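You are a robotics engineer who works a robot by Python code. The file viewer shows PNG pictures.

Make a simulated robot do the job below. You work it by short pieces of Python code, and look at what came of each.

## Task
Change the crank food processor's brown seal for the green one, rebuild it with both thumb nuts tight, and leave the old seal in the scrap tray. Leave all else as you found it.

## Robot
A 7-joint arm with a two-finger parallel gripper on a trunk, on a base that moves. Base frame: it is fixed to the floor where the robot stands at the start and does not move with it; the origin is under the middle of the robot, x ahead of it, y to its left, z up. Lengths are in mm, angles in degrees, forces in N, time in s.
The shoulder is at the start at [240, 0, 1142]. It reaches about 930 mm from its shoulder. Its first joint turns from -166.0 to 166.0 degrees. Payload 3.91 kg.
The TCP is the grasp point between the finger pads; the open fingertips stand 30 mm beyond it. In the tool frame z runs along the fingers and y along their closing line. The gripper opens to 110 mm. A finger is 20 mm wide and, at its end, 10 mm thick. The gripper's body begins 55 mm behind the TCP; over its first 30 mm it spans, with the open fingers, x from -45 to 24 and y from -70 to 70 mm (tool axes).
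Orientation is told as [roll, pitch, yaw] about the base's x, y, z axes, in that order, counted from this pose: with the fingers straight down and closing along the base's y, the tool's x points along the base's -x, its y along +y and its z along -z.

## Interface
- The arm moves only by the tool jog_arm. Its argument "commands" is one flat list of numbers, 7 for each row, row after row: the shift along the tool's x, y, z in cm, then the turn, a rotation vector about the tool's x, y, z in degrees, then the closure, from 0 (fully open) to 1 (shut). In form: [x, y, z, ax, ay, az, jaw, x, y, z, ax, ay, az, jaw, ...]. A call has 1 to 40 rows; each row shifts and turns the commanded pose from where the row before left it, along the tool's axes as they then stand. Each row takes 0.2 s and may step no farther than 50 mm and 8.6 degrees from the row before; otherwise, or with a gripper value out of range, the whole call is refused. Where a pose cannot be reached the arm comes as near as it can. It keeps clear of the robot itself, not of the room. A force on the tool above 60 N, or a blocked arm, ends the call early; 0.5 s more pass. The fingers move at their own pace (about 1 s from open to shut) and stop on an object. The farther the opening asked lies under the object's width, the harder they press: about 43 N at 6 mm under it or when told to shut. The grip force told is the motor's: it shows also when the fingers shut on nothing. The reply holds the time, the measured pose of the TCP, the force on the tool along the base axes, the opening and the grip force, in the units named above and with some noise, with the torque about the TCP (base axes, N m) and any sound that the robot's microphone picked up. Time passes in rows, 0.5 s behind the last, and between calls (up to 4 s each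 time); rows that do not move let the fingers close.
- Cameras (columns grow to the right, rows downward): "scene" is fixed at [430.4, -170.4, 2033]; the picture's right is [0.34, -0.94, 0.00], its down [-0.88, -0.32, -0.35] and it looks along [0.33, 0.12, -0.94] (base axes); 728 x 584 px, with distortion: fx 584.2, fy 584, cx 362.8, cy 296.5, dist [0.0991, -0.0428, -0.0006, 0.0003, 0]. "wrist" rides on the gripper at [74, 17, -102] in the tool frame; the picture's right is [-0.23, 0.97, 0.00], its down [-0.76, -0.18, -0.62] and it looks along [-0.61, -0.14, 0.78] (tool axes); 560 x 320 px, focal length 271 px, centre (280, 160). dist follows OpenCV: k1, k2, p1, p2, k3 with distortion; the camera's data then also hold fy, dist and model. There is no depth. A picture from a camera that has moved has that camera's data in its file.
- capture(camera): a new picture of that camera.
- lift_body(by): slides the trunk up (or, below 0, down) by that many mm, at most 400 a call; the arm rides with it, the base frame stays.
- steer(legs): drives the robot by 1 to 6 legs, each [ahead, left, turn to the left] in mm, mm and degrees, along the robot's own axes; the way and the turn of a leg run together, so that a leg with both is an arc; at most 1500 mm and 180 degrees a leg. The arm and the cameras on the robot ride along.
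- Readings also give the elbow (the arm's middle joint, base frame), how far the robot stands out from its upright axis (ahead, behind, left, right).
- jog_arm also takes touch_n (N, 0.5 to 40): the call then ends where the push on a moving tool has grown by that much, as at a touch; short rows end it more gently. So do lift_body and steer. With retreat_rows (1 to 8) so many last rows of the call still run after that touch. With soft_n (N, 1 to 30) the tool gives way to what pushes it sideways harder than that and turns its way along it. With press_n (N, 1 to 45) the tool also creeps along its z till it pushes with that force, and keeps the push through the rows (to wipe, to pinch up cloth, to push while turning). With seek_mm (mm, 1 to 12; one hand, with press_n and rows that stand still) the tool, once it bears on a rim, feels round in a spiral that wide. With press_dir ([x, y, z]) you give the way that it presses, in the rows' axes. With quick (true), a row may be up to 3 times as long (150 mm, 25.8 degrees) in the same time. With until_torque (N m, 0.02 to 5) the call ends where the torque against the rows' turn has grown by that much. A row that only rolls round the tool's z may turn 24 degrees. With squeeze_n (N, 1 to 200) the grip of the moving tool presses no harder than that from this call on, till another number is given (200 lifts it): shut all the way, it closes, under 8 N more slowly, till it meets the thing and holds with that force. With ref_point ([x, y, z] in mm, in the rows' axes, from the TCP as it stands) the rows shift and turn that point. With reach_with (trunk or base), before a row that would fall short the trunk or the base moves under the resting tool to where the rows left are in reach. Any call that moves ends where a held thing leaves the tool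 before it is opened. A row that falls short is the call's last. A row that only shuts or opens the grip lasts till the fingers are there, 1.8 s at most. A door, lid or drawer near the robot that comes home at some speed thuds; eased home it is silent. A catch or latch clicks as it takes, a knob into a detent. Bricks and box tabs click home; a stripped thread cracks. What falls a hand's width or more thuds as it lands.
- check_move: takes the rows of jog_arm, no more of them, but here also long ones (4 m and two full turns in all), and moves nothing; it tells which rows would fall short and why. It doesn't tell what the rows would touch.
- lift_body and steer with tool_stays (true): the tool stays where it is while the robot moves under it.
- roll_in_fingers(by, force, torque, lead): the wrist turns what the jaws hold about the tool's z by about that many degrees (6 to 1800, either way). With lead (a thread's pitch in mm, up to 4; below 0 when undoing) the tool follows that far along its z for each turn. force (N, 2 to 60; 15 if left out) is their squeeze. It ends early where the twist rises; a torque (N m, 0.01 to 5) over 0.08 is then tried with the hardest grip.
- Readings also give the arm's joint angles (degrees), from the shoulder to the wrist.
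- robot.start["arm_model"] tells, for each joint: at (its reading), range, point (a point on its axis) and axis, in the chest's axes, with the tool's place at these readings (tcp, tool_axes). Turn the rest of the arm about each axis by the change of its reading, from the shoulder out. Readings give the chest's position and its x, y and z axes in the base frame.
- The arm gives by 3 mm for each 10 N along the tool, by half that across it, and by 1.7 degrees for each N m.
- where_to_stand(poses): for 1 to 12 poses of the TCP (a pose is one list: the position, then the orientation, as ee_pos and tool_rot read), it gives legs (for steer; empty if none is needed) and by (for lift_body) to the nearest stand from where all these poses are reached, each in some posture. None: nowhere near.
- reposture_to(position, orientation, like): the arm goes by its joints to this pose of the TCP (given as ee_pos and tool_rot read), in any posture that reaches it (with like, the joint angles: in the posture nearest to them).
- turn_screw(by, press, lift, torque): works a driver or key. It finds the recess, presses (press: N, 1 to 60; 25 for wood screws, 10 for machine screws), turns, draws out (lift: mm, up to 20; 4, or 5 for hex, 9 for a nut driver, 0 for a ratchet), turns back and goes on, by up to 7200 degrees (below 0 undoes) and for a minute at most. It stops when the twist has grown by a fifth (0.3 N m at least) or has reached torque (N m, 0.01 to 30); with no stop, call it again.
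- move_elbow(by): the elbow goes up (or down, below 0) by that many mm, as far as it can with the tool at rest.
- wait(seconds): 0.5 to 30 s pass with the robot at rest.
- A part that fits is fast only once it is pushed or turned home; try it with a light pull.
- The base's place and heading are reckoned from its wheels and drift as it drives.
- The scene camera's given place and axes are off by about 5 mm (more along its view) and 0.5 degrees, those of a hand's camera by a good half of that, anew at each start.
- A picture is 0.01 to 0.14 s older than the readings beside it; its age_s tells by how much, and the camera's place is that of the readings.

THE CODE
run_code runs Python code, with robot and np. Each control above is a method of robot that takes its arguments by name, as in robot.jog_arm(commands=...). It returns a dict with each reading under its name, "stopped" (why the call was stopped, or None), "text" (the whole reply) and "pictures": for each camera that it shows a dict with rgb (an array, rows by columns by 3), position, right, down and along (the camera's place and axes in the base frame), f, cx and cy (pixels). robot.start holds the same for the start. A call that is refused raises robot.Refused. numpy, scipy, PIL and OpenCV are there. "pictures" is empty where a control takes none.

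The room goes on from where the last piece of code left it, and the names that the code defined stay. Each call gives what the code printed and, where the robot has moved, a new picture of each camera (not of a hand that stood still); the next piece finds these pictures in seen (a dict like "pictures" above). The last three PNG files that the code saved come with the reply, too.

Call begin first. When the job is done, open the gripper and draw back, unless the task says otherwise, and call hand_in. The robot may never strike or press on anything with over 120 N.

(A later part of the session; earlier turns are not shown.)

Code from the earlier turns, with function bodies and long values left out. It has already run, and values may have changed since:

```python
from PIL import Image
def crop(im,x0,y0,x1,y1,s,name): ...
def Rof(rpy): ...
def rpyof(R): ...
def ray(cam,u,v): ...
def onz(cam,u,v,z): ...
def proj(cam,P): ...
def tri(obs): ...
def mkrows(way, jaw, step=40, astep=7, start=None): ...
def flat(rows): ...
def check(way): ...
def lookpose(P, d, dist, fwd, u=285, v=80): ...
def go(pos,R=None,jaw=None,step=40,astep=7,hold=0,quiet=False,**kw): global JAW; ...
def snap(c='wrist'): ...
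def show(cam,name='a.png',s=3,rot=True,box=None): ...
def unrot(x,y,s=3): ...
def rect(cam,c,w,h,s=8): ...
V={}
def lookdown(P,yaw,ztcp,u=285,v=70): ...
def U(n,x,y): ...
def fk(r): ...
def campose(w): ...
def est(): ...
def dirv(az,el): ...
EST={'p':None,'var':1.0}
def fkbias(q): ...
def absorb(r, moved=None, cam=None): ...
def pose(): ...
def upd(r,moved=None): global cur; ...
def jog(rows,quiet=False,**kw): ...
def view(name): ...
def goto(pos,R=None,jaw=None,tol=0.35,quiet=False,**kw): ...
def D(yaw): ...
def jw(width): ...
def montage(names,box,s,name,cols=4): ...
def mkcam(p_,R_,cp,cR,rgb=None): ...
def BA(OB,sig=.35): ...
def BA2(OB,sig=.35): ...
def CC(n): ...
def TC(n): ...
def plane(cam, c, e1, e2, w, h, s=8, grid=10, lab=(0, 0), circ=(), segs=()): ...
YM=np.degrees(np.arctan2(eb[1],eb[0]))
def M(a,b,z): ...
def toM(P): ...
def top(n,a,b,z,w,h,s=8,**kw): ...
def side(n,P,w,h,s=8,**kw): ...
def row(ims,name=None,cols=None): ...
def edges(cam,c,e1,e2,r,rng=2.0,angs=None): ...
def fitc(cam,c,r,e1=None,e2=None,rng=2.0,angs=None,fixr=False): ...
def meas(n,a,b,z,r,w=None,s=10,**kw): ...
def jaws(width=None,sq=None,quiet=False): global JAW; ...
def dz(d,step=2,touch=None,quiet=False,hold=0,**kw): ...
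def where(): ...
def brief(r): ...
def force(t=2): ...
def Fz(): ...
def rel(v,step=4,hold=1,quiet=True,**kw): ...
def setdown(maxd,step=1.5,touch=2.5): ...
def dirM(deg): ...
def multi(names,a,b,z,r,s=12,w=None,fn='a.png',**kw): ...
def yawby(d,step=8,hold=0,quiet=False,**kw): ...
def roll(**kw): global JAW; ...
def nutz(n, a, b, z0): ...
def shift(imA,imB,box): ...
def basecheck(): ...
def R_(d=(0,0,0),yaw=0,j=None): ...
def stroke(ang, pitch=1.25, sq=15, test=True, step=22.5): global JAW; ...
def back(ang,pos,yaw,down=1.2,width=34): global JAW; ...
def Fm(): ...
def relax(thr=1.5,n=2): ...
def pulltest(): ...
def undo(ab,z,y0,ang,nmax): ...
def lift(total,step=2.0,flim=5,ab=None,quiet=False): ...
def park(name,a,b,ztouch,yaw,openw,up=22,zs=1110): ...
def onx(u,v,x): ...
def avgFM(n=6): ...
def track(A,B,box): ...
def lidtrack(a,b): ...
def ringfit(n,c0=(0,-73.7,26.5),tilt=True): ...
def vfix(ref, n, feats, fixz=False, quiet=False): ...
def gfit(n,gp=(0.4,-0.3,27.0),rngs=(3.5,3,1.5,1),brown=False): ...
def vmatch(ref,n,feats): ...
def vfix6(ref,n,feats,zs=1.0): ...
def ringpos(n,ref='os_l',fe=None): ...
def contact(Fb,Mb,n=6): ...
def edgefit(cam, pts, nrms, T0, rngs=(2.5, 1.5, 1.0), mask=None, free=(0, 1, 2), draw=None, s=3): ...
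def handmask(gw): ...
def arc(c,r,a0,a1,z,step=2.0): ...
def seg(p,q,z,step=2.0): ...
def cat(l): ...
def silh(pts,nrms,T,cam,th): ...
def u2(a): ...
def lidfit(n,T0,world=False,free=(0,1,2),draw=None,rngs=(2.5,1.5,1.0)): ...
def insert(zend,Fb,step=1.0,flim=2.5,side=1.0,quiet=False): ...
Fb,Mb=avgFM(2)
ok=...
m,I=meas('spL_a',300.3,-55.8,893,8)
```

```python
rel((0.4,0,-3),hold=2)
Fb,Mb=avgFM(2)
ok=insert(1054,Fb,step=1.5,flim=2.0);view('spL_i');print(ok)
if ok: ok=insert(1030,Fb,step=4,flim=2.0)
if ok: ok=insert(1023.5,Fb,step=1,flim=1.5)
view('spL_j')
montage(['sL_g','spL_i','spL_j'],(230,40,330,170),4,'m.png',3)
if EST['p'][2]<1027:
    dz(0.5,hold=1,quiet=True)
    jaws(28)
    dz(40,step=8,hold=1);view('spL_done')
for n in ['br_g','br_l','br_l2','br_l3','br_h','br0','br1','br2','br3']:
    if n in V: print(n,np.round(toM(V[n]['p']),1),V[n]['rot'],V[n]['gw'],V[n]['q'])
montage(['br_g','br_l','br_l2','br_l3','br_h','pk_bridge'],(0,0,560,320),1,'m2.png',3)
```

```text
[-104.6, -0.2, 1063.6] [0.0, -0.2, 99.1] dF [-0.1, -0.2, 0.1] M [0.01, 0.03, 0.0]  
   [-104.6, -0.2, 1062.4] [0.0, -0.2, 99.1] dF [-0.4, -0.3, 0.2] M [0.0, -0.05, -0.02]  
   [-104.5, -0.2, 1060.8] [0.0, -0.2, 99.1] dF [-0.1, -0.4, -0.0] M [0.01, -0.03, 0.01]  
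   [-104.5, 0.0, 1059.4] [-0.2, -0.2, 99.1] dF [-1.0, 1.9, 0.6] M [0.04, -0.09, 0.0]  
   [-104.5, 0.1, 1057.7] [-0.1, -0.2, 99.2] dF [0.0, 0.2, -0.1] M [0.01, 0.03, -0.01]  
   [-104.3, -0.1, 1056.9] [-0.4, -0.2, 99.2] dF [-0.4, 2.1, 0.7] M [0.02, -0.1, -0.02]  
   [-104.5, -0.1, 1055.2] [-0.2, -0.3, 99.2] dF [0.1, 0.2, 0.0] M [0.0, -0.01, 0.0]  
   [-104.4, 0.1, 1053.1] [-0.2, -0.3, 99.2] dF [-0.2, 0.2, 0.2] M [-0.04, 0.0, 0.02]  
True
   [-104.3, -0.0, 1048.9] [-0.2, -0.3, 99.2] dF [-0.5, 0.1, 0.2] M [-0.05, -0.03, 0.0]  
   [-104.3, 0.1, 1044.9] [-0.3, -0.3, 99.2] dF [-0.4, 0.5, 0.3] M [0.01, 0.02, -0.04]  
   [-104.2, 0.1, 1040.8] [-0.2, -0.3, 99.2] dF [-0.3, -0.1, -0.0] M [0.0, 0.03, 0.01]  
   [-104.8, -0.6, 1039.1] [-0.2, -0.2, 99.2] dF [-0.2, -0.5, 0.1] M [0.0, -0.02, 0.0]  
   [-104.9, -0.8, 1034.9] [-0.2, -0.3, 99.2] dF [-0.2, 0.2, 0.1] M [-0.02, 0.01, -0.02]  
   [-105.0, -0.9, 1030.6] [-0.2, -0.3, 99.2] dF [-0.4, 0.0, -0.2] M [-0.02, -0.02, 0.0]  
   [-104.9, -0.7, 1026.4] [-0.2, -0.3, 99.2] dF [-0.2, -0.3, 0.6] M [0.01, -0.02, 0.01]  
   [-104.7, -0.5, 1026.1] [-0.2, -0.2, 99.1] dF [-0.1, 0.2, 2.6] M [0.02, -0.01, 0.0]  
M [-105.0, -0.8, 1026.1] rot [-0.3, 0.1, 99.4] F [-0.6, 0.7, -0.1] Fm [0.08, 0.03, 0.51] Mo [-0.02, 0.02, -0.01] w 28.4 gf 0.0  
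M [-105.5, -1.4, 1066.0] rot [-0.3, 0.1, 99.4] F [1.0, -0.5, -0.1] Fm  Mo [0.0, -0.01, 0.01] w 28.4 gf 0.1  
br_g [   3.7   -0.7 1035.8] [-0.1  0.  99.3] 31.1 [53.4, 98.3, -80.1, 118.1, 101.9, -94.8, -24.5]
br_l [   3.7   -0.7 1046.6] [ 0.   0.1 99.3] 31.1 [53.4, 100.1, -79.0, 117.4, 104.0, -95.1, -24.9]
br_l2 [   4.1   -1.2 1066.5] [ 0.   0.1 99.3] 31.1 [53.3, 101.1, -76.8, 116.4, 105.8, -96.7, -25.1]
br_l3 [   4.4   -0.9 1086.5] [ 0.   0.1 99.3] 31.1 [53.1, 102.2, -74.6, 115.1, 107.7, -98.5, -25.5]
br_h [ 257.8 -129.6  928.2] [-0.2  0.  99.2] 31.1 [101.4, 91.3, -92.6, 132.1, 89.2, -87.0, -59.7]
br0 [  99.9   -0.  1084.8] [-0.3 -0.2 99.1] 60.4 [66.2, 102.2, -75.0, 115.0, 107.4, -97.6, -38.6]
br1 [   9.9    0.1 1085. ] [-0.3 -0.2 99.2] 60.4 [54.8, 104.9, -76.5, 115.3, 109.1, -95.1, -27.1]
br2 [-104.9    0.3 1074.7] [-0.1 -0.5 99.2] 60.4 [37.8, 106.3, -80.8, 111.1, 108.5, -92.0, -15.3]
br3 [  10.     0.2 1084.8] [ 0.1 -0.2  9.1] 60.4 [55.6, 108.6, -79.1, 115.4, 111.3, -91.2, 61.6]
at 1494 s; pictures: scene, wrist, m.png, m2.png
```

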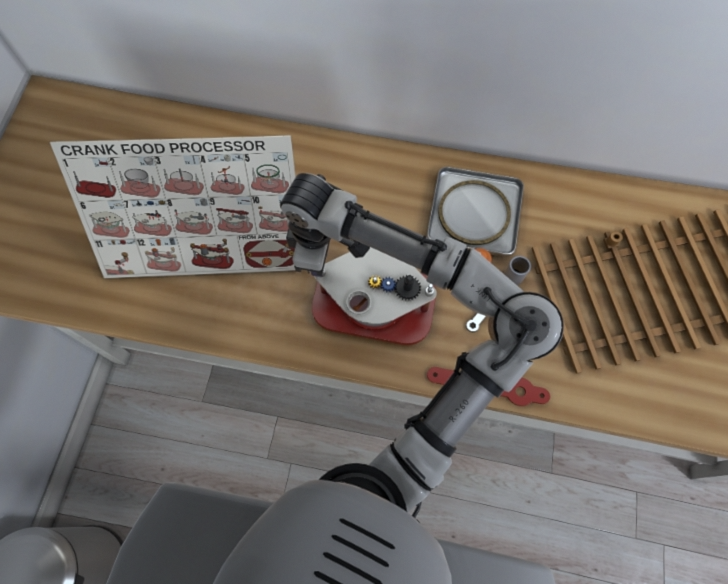

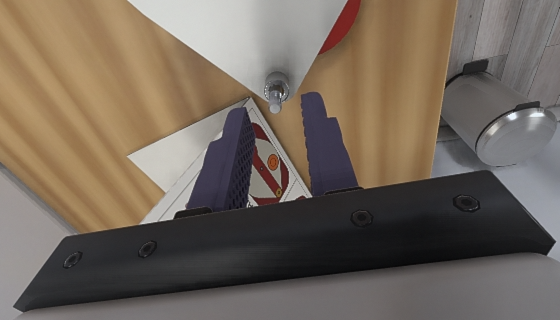

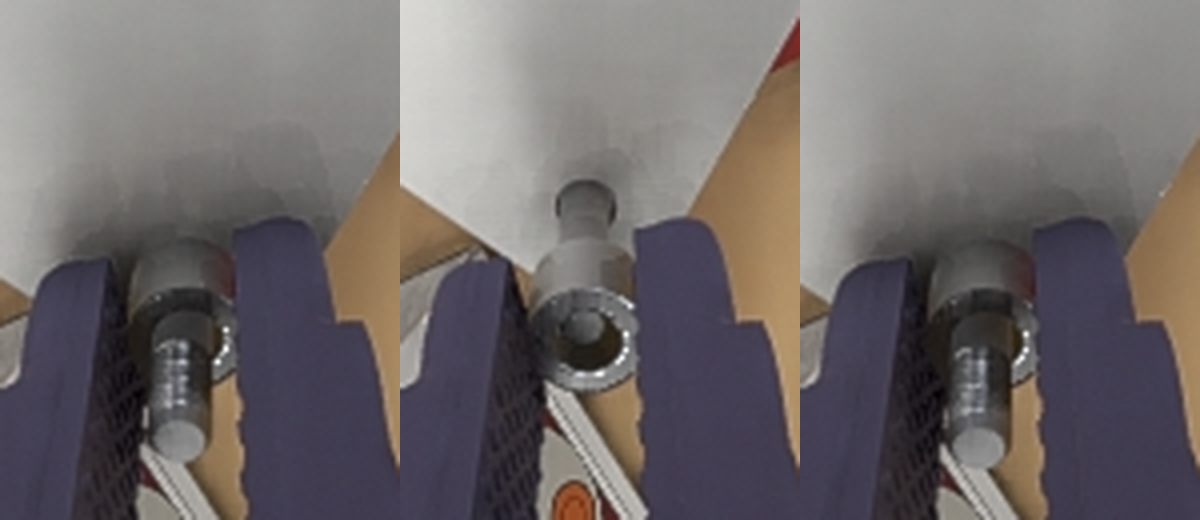

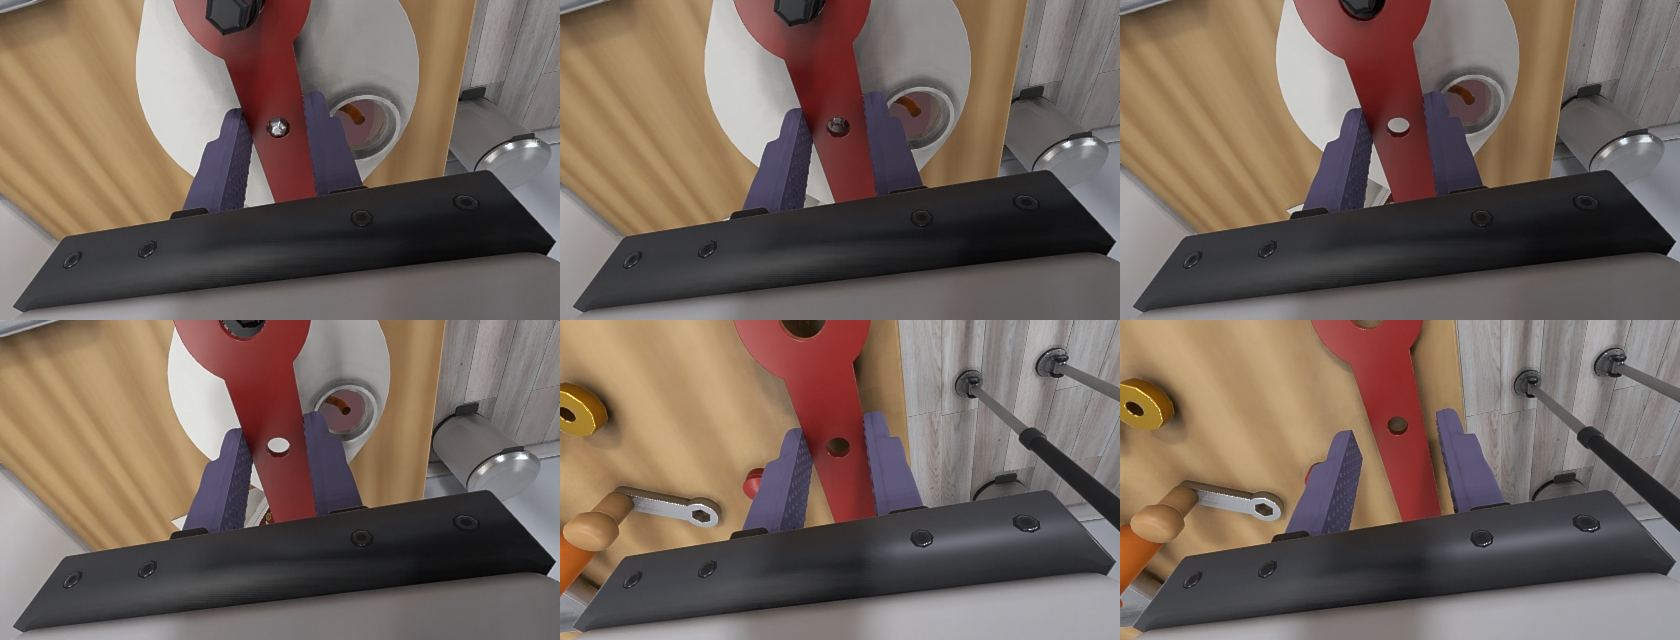

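```python
go(M(-105,0,1110),D(YM+90),quiet=True)
go(M(20,0,1110),D(YM+90),jaw=jw(44),quiet=True)
goto(M(40,0,1100),D(YM+90),quiet=True);view('pre_br')
go(M(258,-129.3,1110),D(YM+90),quiet=True)
goto(M(258,-129.3,960),D(YM+90),quiet=True)
goto(M(258,-129.3,935.2),D(YM+90),step=8);view('br_a')
vfix6('pk_bridge','br_a',[(277,105,12,886),(225,40,10,886),(295,30,10,886),(146,193,12,888)])
montage(['pk_bridge','br_a'],(120,0,360,220),4,'m.png',2)
show('wrist','m2.png') if False else None
Image.fromarray(V['pre_br']['rgb']).resize((1680,960),Image.LANCZOS).save('m2.png')
```

```text
M [257.9, -129.3, 935.0] rot [0.5, -0.2, 99.1] F [-0.8, -0.5, 0.0] Fm  Mo [0.0, 0.03, 0.02] w 44.2 gf 0.0  
visual TCP [257.46, -129.87, 935.76] est [257.91, -129.26, 934.98] drot [-0.01, -0.14, -0.0] res [ 0.2 -0.1 -0.1  0.1  0.  -0.  -0.1 -0. ]
at 1506 s; pictures: scene, wrist, m.png, m2.png
```

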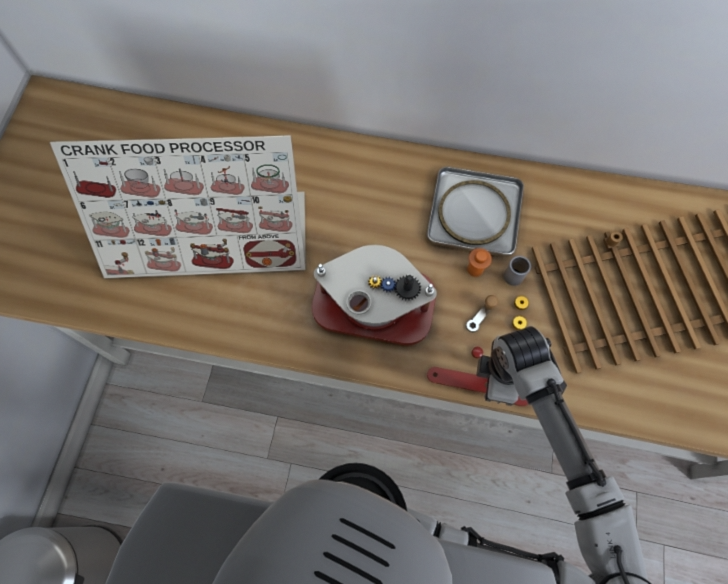

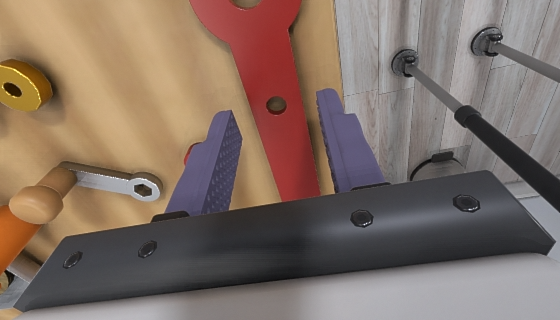

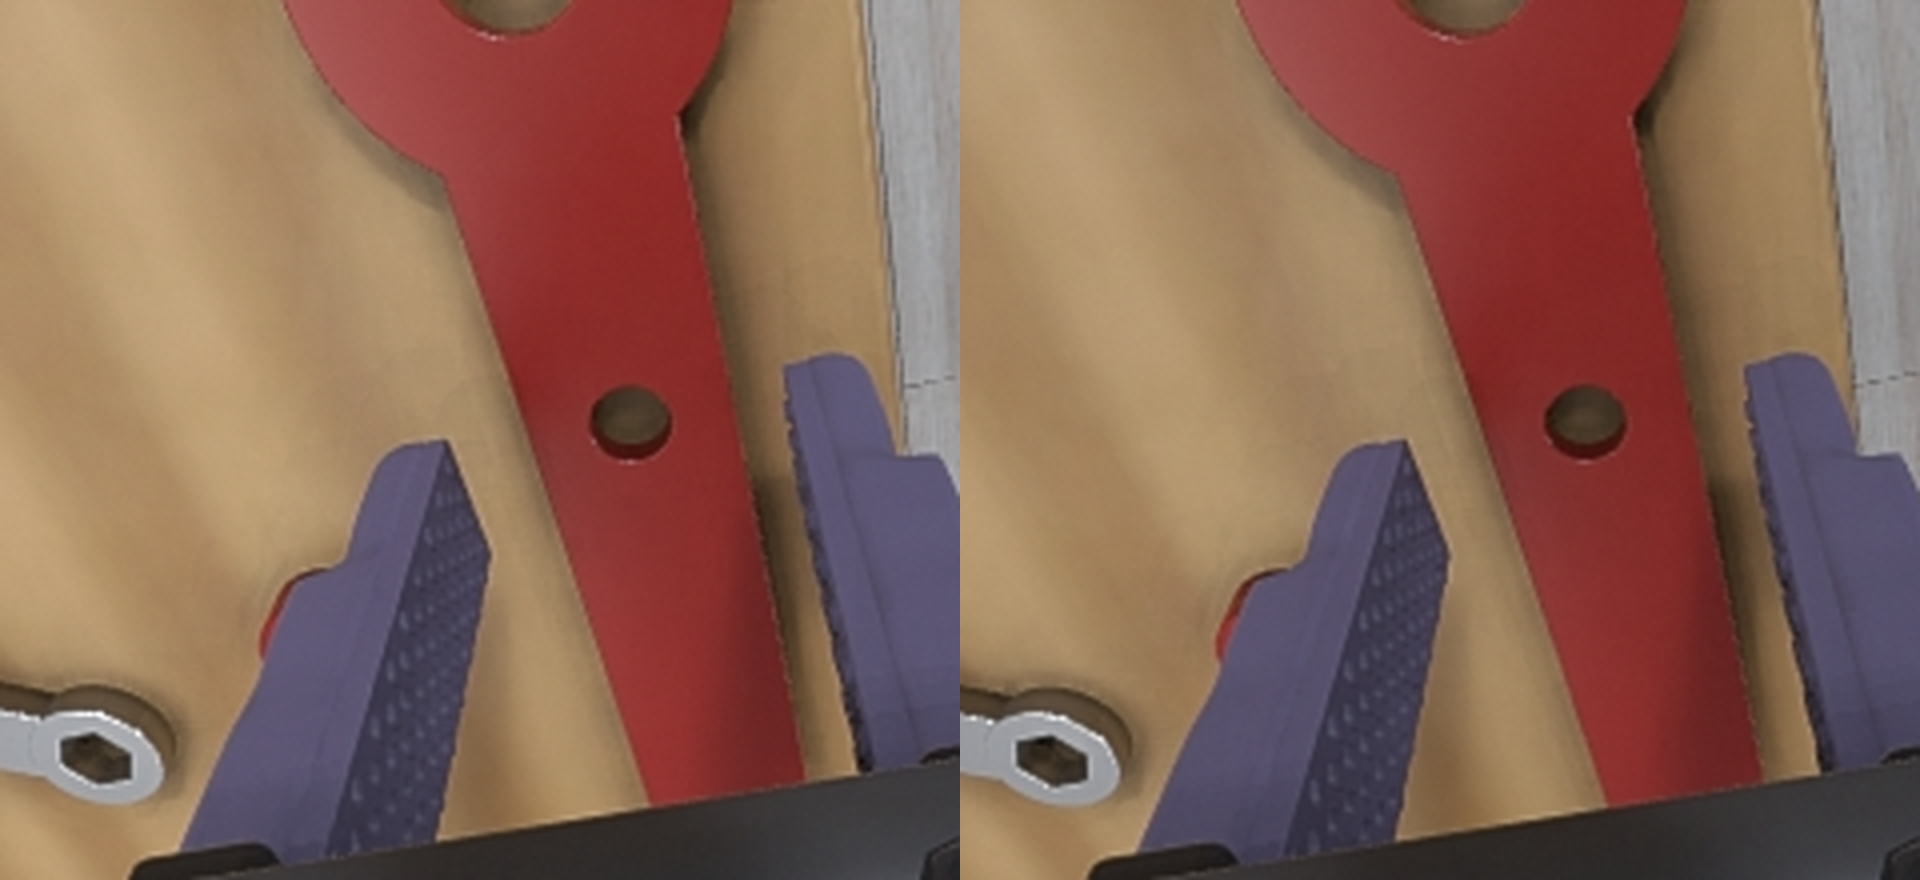

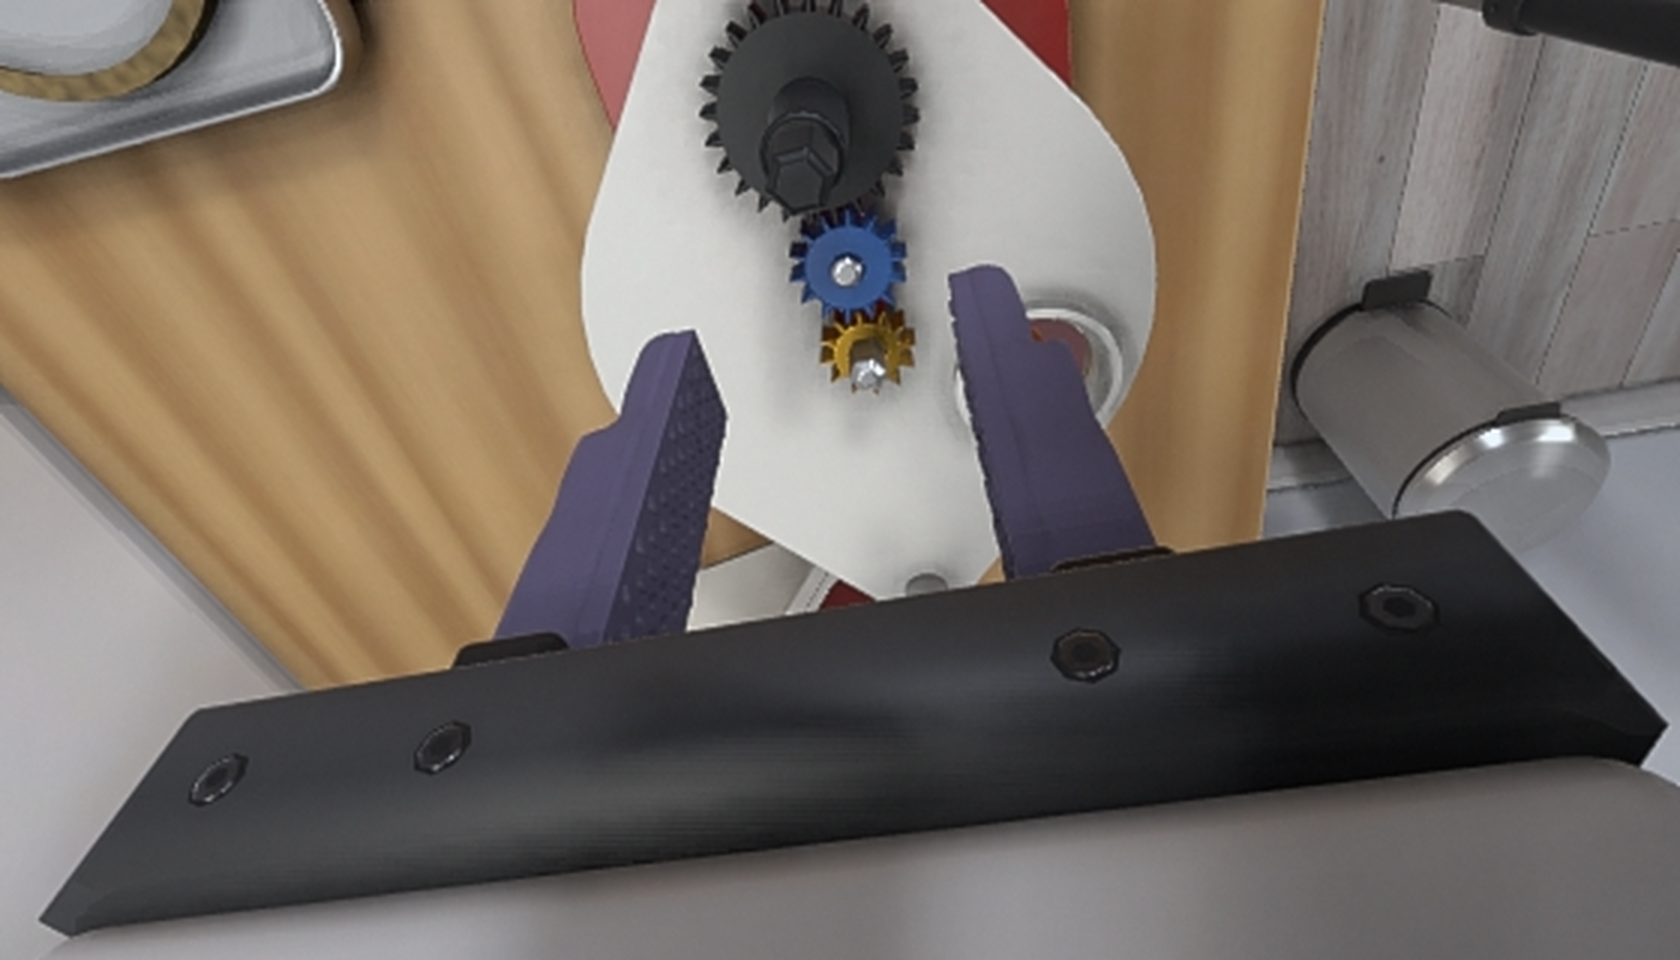

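```python
goto(M(258,-129.2,915),D(YM+90),step=5,quiet=True)
dz(-6,step=1,touch=2)
print(where())
dz(0.6,hold=3)
for i in range(3):
    if Fz()>0.7: dz(0.4,hold=3)
jaws(sq=43);view('br_g2')
dz(18,step=3,hold=3);view('br_l4')
print(track(V['br_l3']['rgb'],V['br_l4']['rgb'],(262,112,294,142)),track(V['br_h']['rgb'],V['br_l4']['rgb'],(262,112,294,142)),track(V['br_g2']['rgb'],V['br_l4']['rgb'],(262,112,294,142)))
montage(['br_h','br_l4'],(140,0,380,220),4,'m.png',2)
```

```text
M [258.7, -128.1, 910.6] rot [0.3, 0.1, 99.0] F [-0.6, -0.5, 1.0] Fm  Mo [0.0, -0.02, 0.02] w 44.2 gf 0.0 stopped in row 6: the force on the tool changed by as much as was asked; the commanded pose now lies on the ro 
TCP in M [258.67, -128.06, 910.63] tip z 880.6 yaw-YM 89.8
[ 258.7 -128.1  910.6]
M [258.2, -128.3, 910.9] rot [0.3, 0.0, 99.0] F [0.0, -0.5, 0.5] Fm [0.24, 0.01, 0.45] Mo [0.01, -0.02, 0.0] w 44.2 gf 0.1  
M [258.0, -128.4, 910.8] rot [0.3, 0.0, 99.0] F [-0.2, -0.1, -0.2] Fm [-0.09, 0.09, -0.08] Mo [-0.01, 0.0, 0.01] w 31.0 gf 42.5  
M [257.9, -128.0, 928.6] rot [0.3, 0.0, 99.0] F [-0.7, 0.4, -1.3] Fm [-0.13, -0.14, -0.94] Mo [0.0, -0.01, -0.01] w 31.0 gf 42.8  
Traceback (most recent call last):
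  File "code99", line 9, in <module>
    print(track(V['br_l3']['rgb'],V['br_l4']['rgb'],(262,112,294,142)),track(V['br_h']['rgb'],V['br_l4']['rgb'],(262,112,294,142)),track(V['br_g2']['rgb'],V['br_l4']['rgb'],(262,112,294,142)))
          ~~~~~^^^^^^^^^^^^^^^^^^^^^^^^^^^^^^^^^^^^^^^^^^^^^^^^^^^^^^^
  File "code58", line 5, in track
    cc,W=cv2.findTransformECC(f(A)[y0:y1,x0:x1].copy(),f(B),W,cv2.MOTION_TRANSLATION,(3,100,1e-6),None,1)
         ~~~~~~~~~~~~~~~~~~~~^^^^^^^^^^^^^^^^^^^^^^^^^^^^^^^^^^^^^^^^^^^^^^^^^^^^^^^^^^^^^^^^^^^^^^^^^^^^
cv2.error: OpenCV(4.12.0) /io/opencv/modules/video/src/ecc.cpp:589: error: (-7:Iterations do not converge) The algorithm stopped before its convergence. The correlation is going to be minimized. Images may be uncorrelated or non-overlapped in function 'findTransformECC'
at 1515 s; pictures: scene, wrist
```

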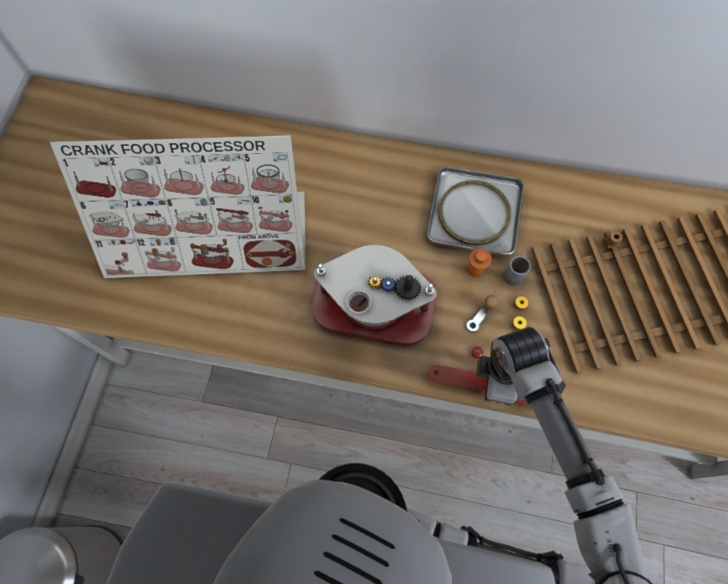

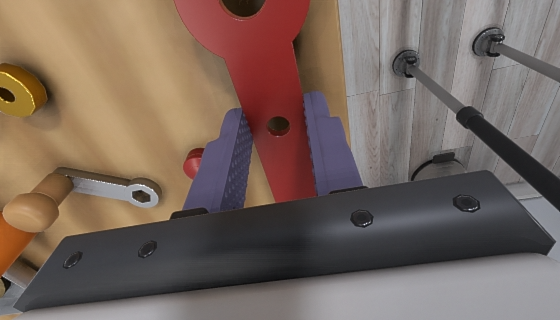

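```python
for b in [(262,112,294,142),(200,30,245,75),(285,15,312,55),(215,0,270,24)]:
    for r in ['br_h','br_g2']:
        try: print(b,r,track(V[r]['rgb'],V['br_l4']['rgb'],b))
        except Exception as e: print(b,r,'fail')
montage(['br_h','br_l4'],(140,0,380,220),4,'m.png',2)
```

```text
(262, 112, 294, 142) br_h [-0.23, -1.26]
(262, 112, 294, 142) br_g2 [0.21, -0.23]
(200, 30, 245, 75) br_h [0.1, -0.7]
(200, 30, 245, 75) br_g2 [-0.27, -1.13]
(285, 15, 312, 55) br_h [-0.42, -1.17]
(285, 15, 312, 55) br_g2 [1.8, 1.94]
(215, 0, 270, 24) br_h [-0.14, -0.76]
(215, 0, 270, 24) br_g2 fail
at 1515 s; pictures: m.png
```

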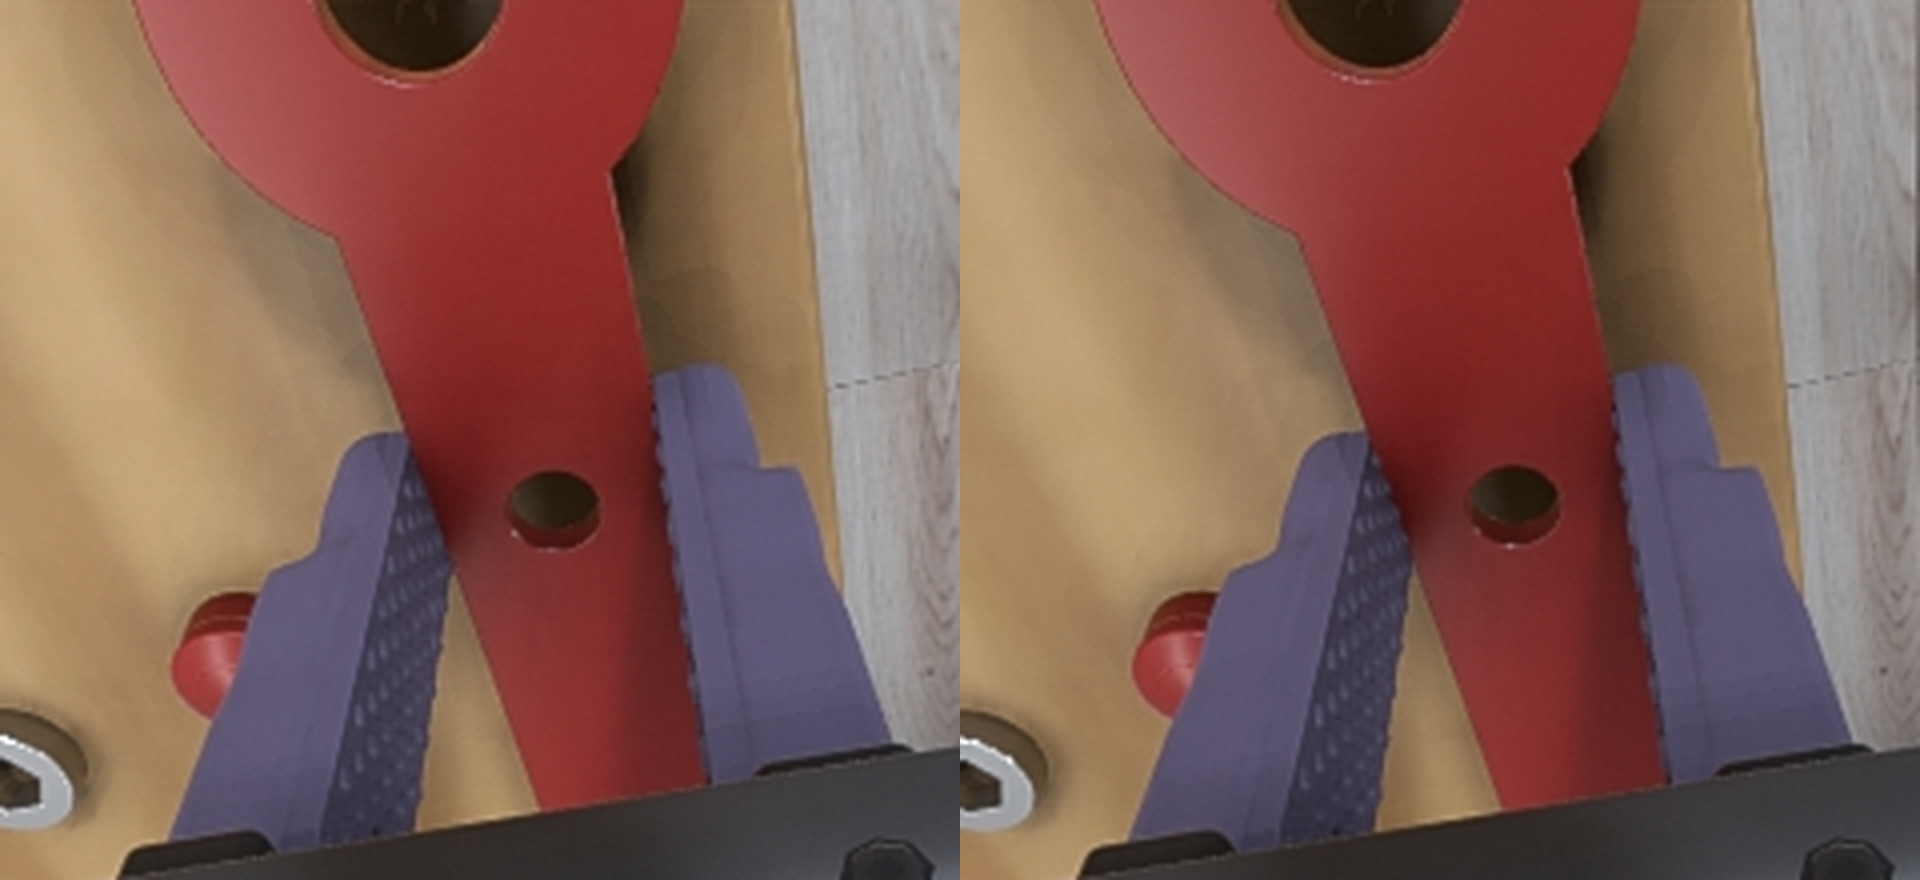

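```python
Rb=D(YM+90.1)
go(M(258,-129,1115),Rb,step=25,quiet=True)
go(M(3.7,-0.7,1115),Rb,step=25,quiet=True)
goto(M(3.6,-0.7,1095),Rb,step=8,quiet=True)
goto(M(3.6,-0.7,1087),Rb,step=4);view('br_m3')
vfix6('br_l3','br_m3',[(362,75,10,998),(365,105,8,998),(180,90,10,993),(385,40,8,993),(20,8,7,890),(455,100,12,0)])
montage(['br_l3','br_m3'],(160,0,400,200),4,'m.png',2)
```

```text
M [3.6, -0.6, 1087.0] rot [0.2, -0.3, 99.0] F [-0.5, 0.0, -1.7] Fm  Mo [-0.04, 0.01, -0.01] w 31.0 gf 42.7  
  lost 20 8 0.94
visual TCP [3.06, -0.68, 1087.18] est [3.62, -0.65, 1087.03] drot [-0.1, 0.28, -0.01] res [ 0.   0.5  0.1  0.2  0.  -0.1 -0.1 -0.5  0.  -0. ]
at 1526 s; pictures: scene, wrist, m.png
```

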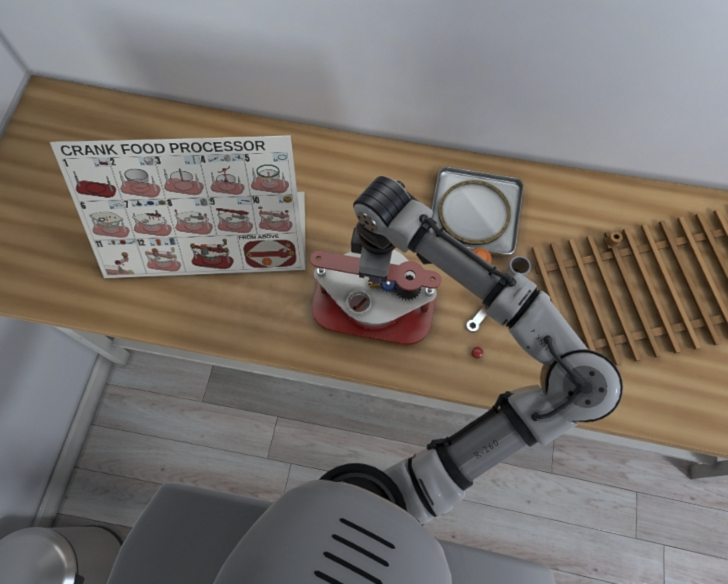

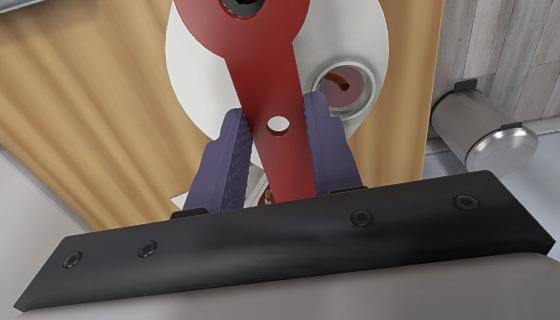

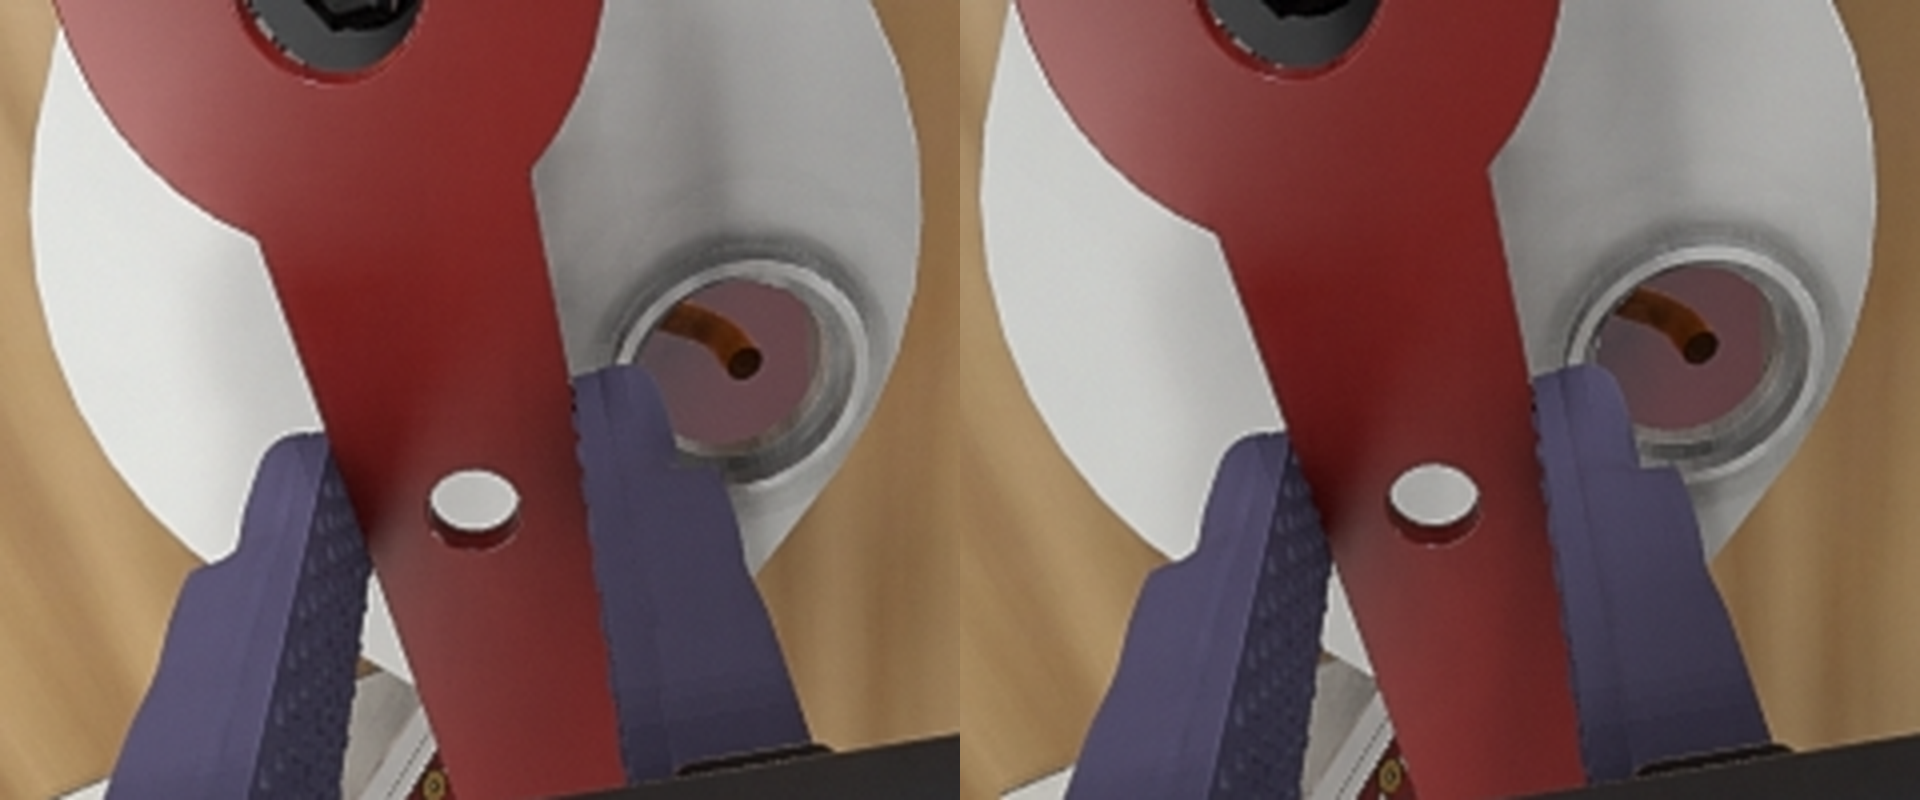

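```python
rel((0.7,-0.1,0),hold=1)
Fb,Mb=avgFM(3)
ok=insert(1068.5,Fb,step=3.2,flim=1.5);view('br_m2')
FE=[(362,85,10,998),(378,112,8,998),(170,90,10,993),(393,40,8,993),(345,100,7,950)]
vfix6('br_l2','br_m2',FE)
montage(['br_l2','br_m2'],(160,0,400,200),4,'m.png',2)
```

```text
[4.0, -0.5, 1083.9] [0.2, -0.3, 99.0] dF [0.2, -0.0, -0.5] M [0.03, 0.0, -0.01]  
   [4.1, -0.7, 1080.8] [0.2, -0.3, 99.0] dF [-0.3, 0.3, -0.1] M [0.01, 0.02, -0.01]  
   [4.0, -0.8, 1077.5] [0.2, -0.3, 99.0] dF [0.1, -0.0, 0.0] M [-0.03, 0.01, -0.01]  
   [4.2, -1.0, 1074.2] [0.2, -0.3, 99.0] dF [0.3, -0.0, -0.5] M [-0.01, -0.01, -0.02]  
   [4.1, -0.8, 1071.0] [0.2, -0.3, 99.0] dF [-0.1, 0.3, -0.2] M [-0.01, 0.02, 0.03]  
   [4.0, -0.9, 1068.2] [0.2, -0.4, 99.0] dF [-0.0, 0.3, -0.5] M [-0.02, 0.02, -0.01]  
visual TCP [3.42, -0.85, 1068.07] est [4.03, -0.91, 1068.18] drot [-0.02, 0.29, -0.15] res [-0.2 -1.4 -0.2  0.1  0.   0.   0.3  0.1  0.2  0. ]
at 1534 s; pictures: scene, wrist, m.png
```

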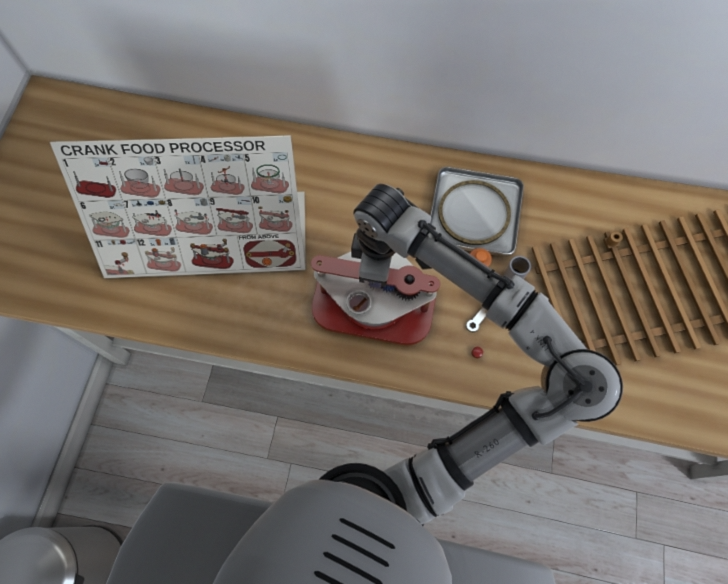

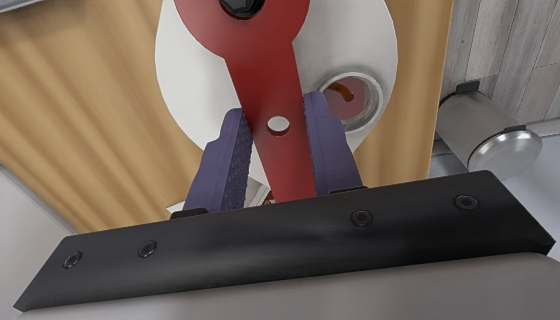

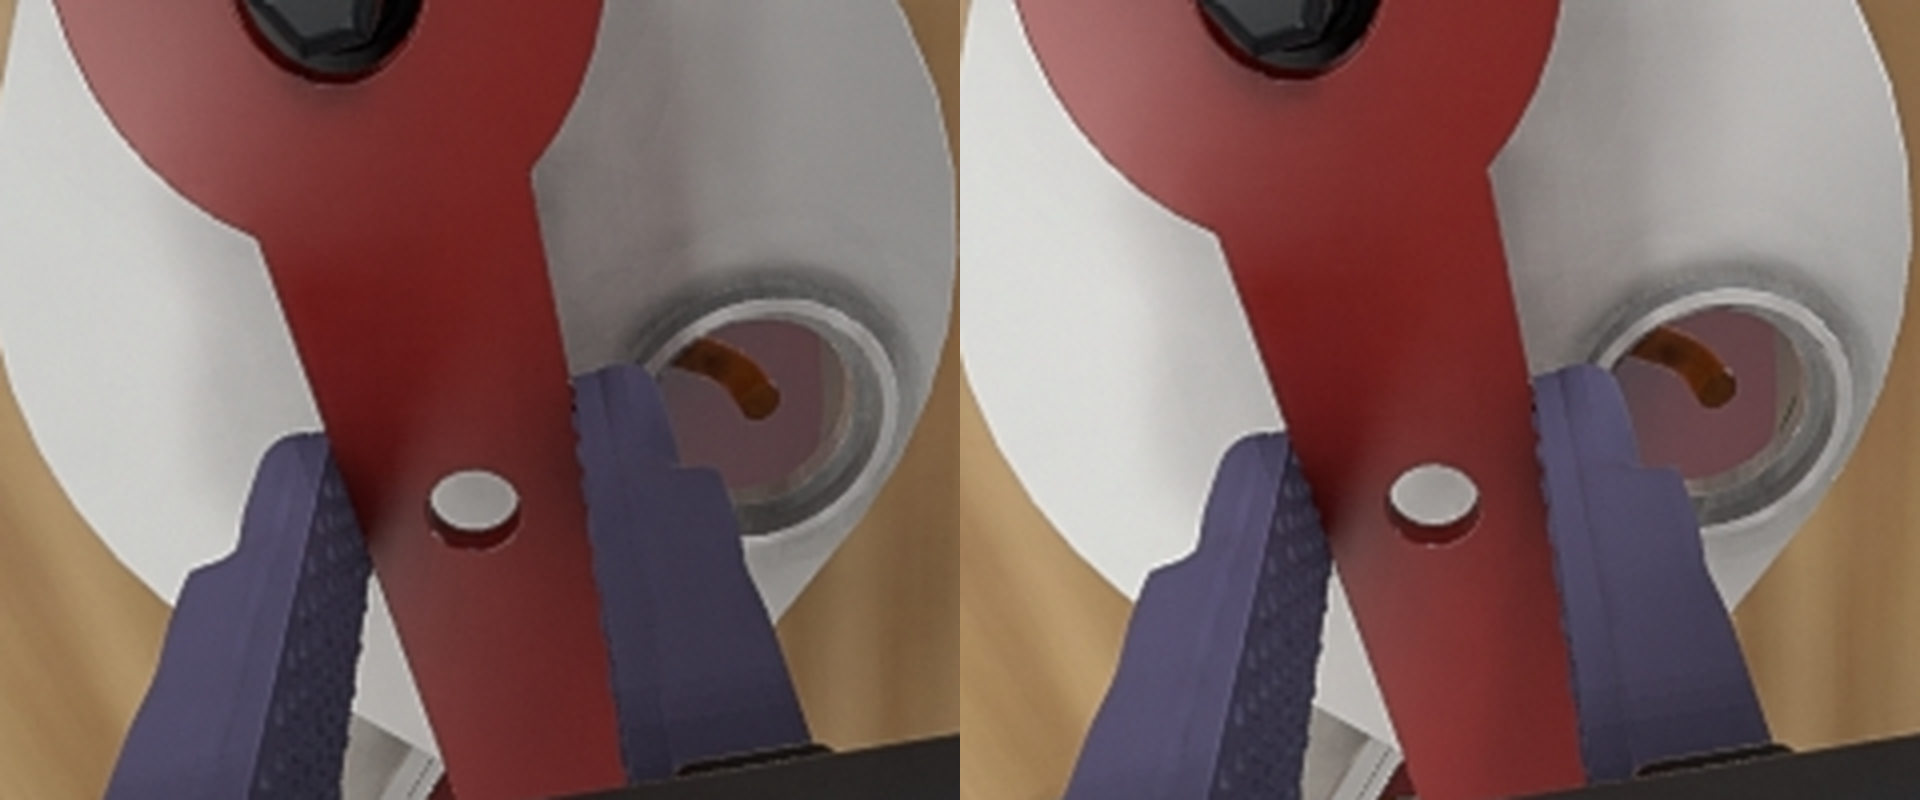

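```python
yawby(0.35,hold=1)
rel((0.4,0.1,-1),hold=3);view('br_m2b')
vfix6('br_l2','br_m2b',FE+[(240,8,7,1047)])
print(track(V['br_l2']['rgb'],V['br_m2b']['rgb'],(228,0,256,13)))
montage(['br_l2','br_m2b'],(160,0,400,200),4,'m.png',2)
```

```text
M [4.1, -1.1, 1068.5] rot [0.2, -0.5, 99.5] F [0.7, 0.1, -1.2] Fm  Mo [0.0, 0.0, 0.01] w 31.0 gf 42.7  
visual TCP [3.97, -1.27, 1067.61] est [4.1, -1.05, 1067.77] drot [-0.0, -0.09, -0.27] res [-0.4 -0.2  0.1  0.4 -0.1 -0.2 -0.1 -1.4  0.3  0.5  0.1  0.1]
[-0.82, -1.03]
at 1536 s; pictures: scene, wrist, m.png
```

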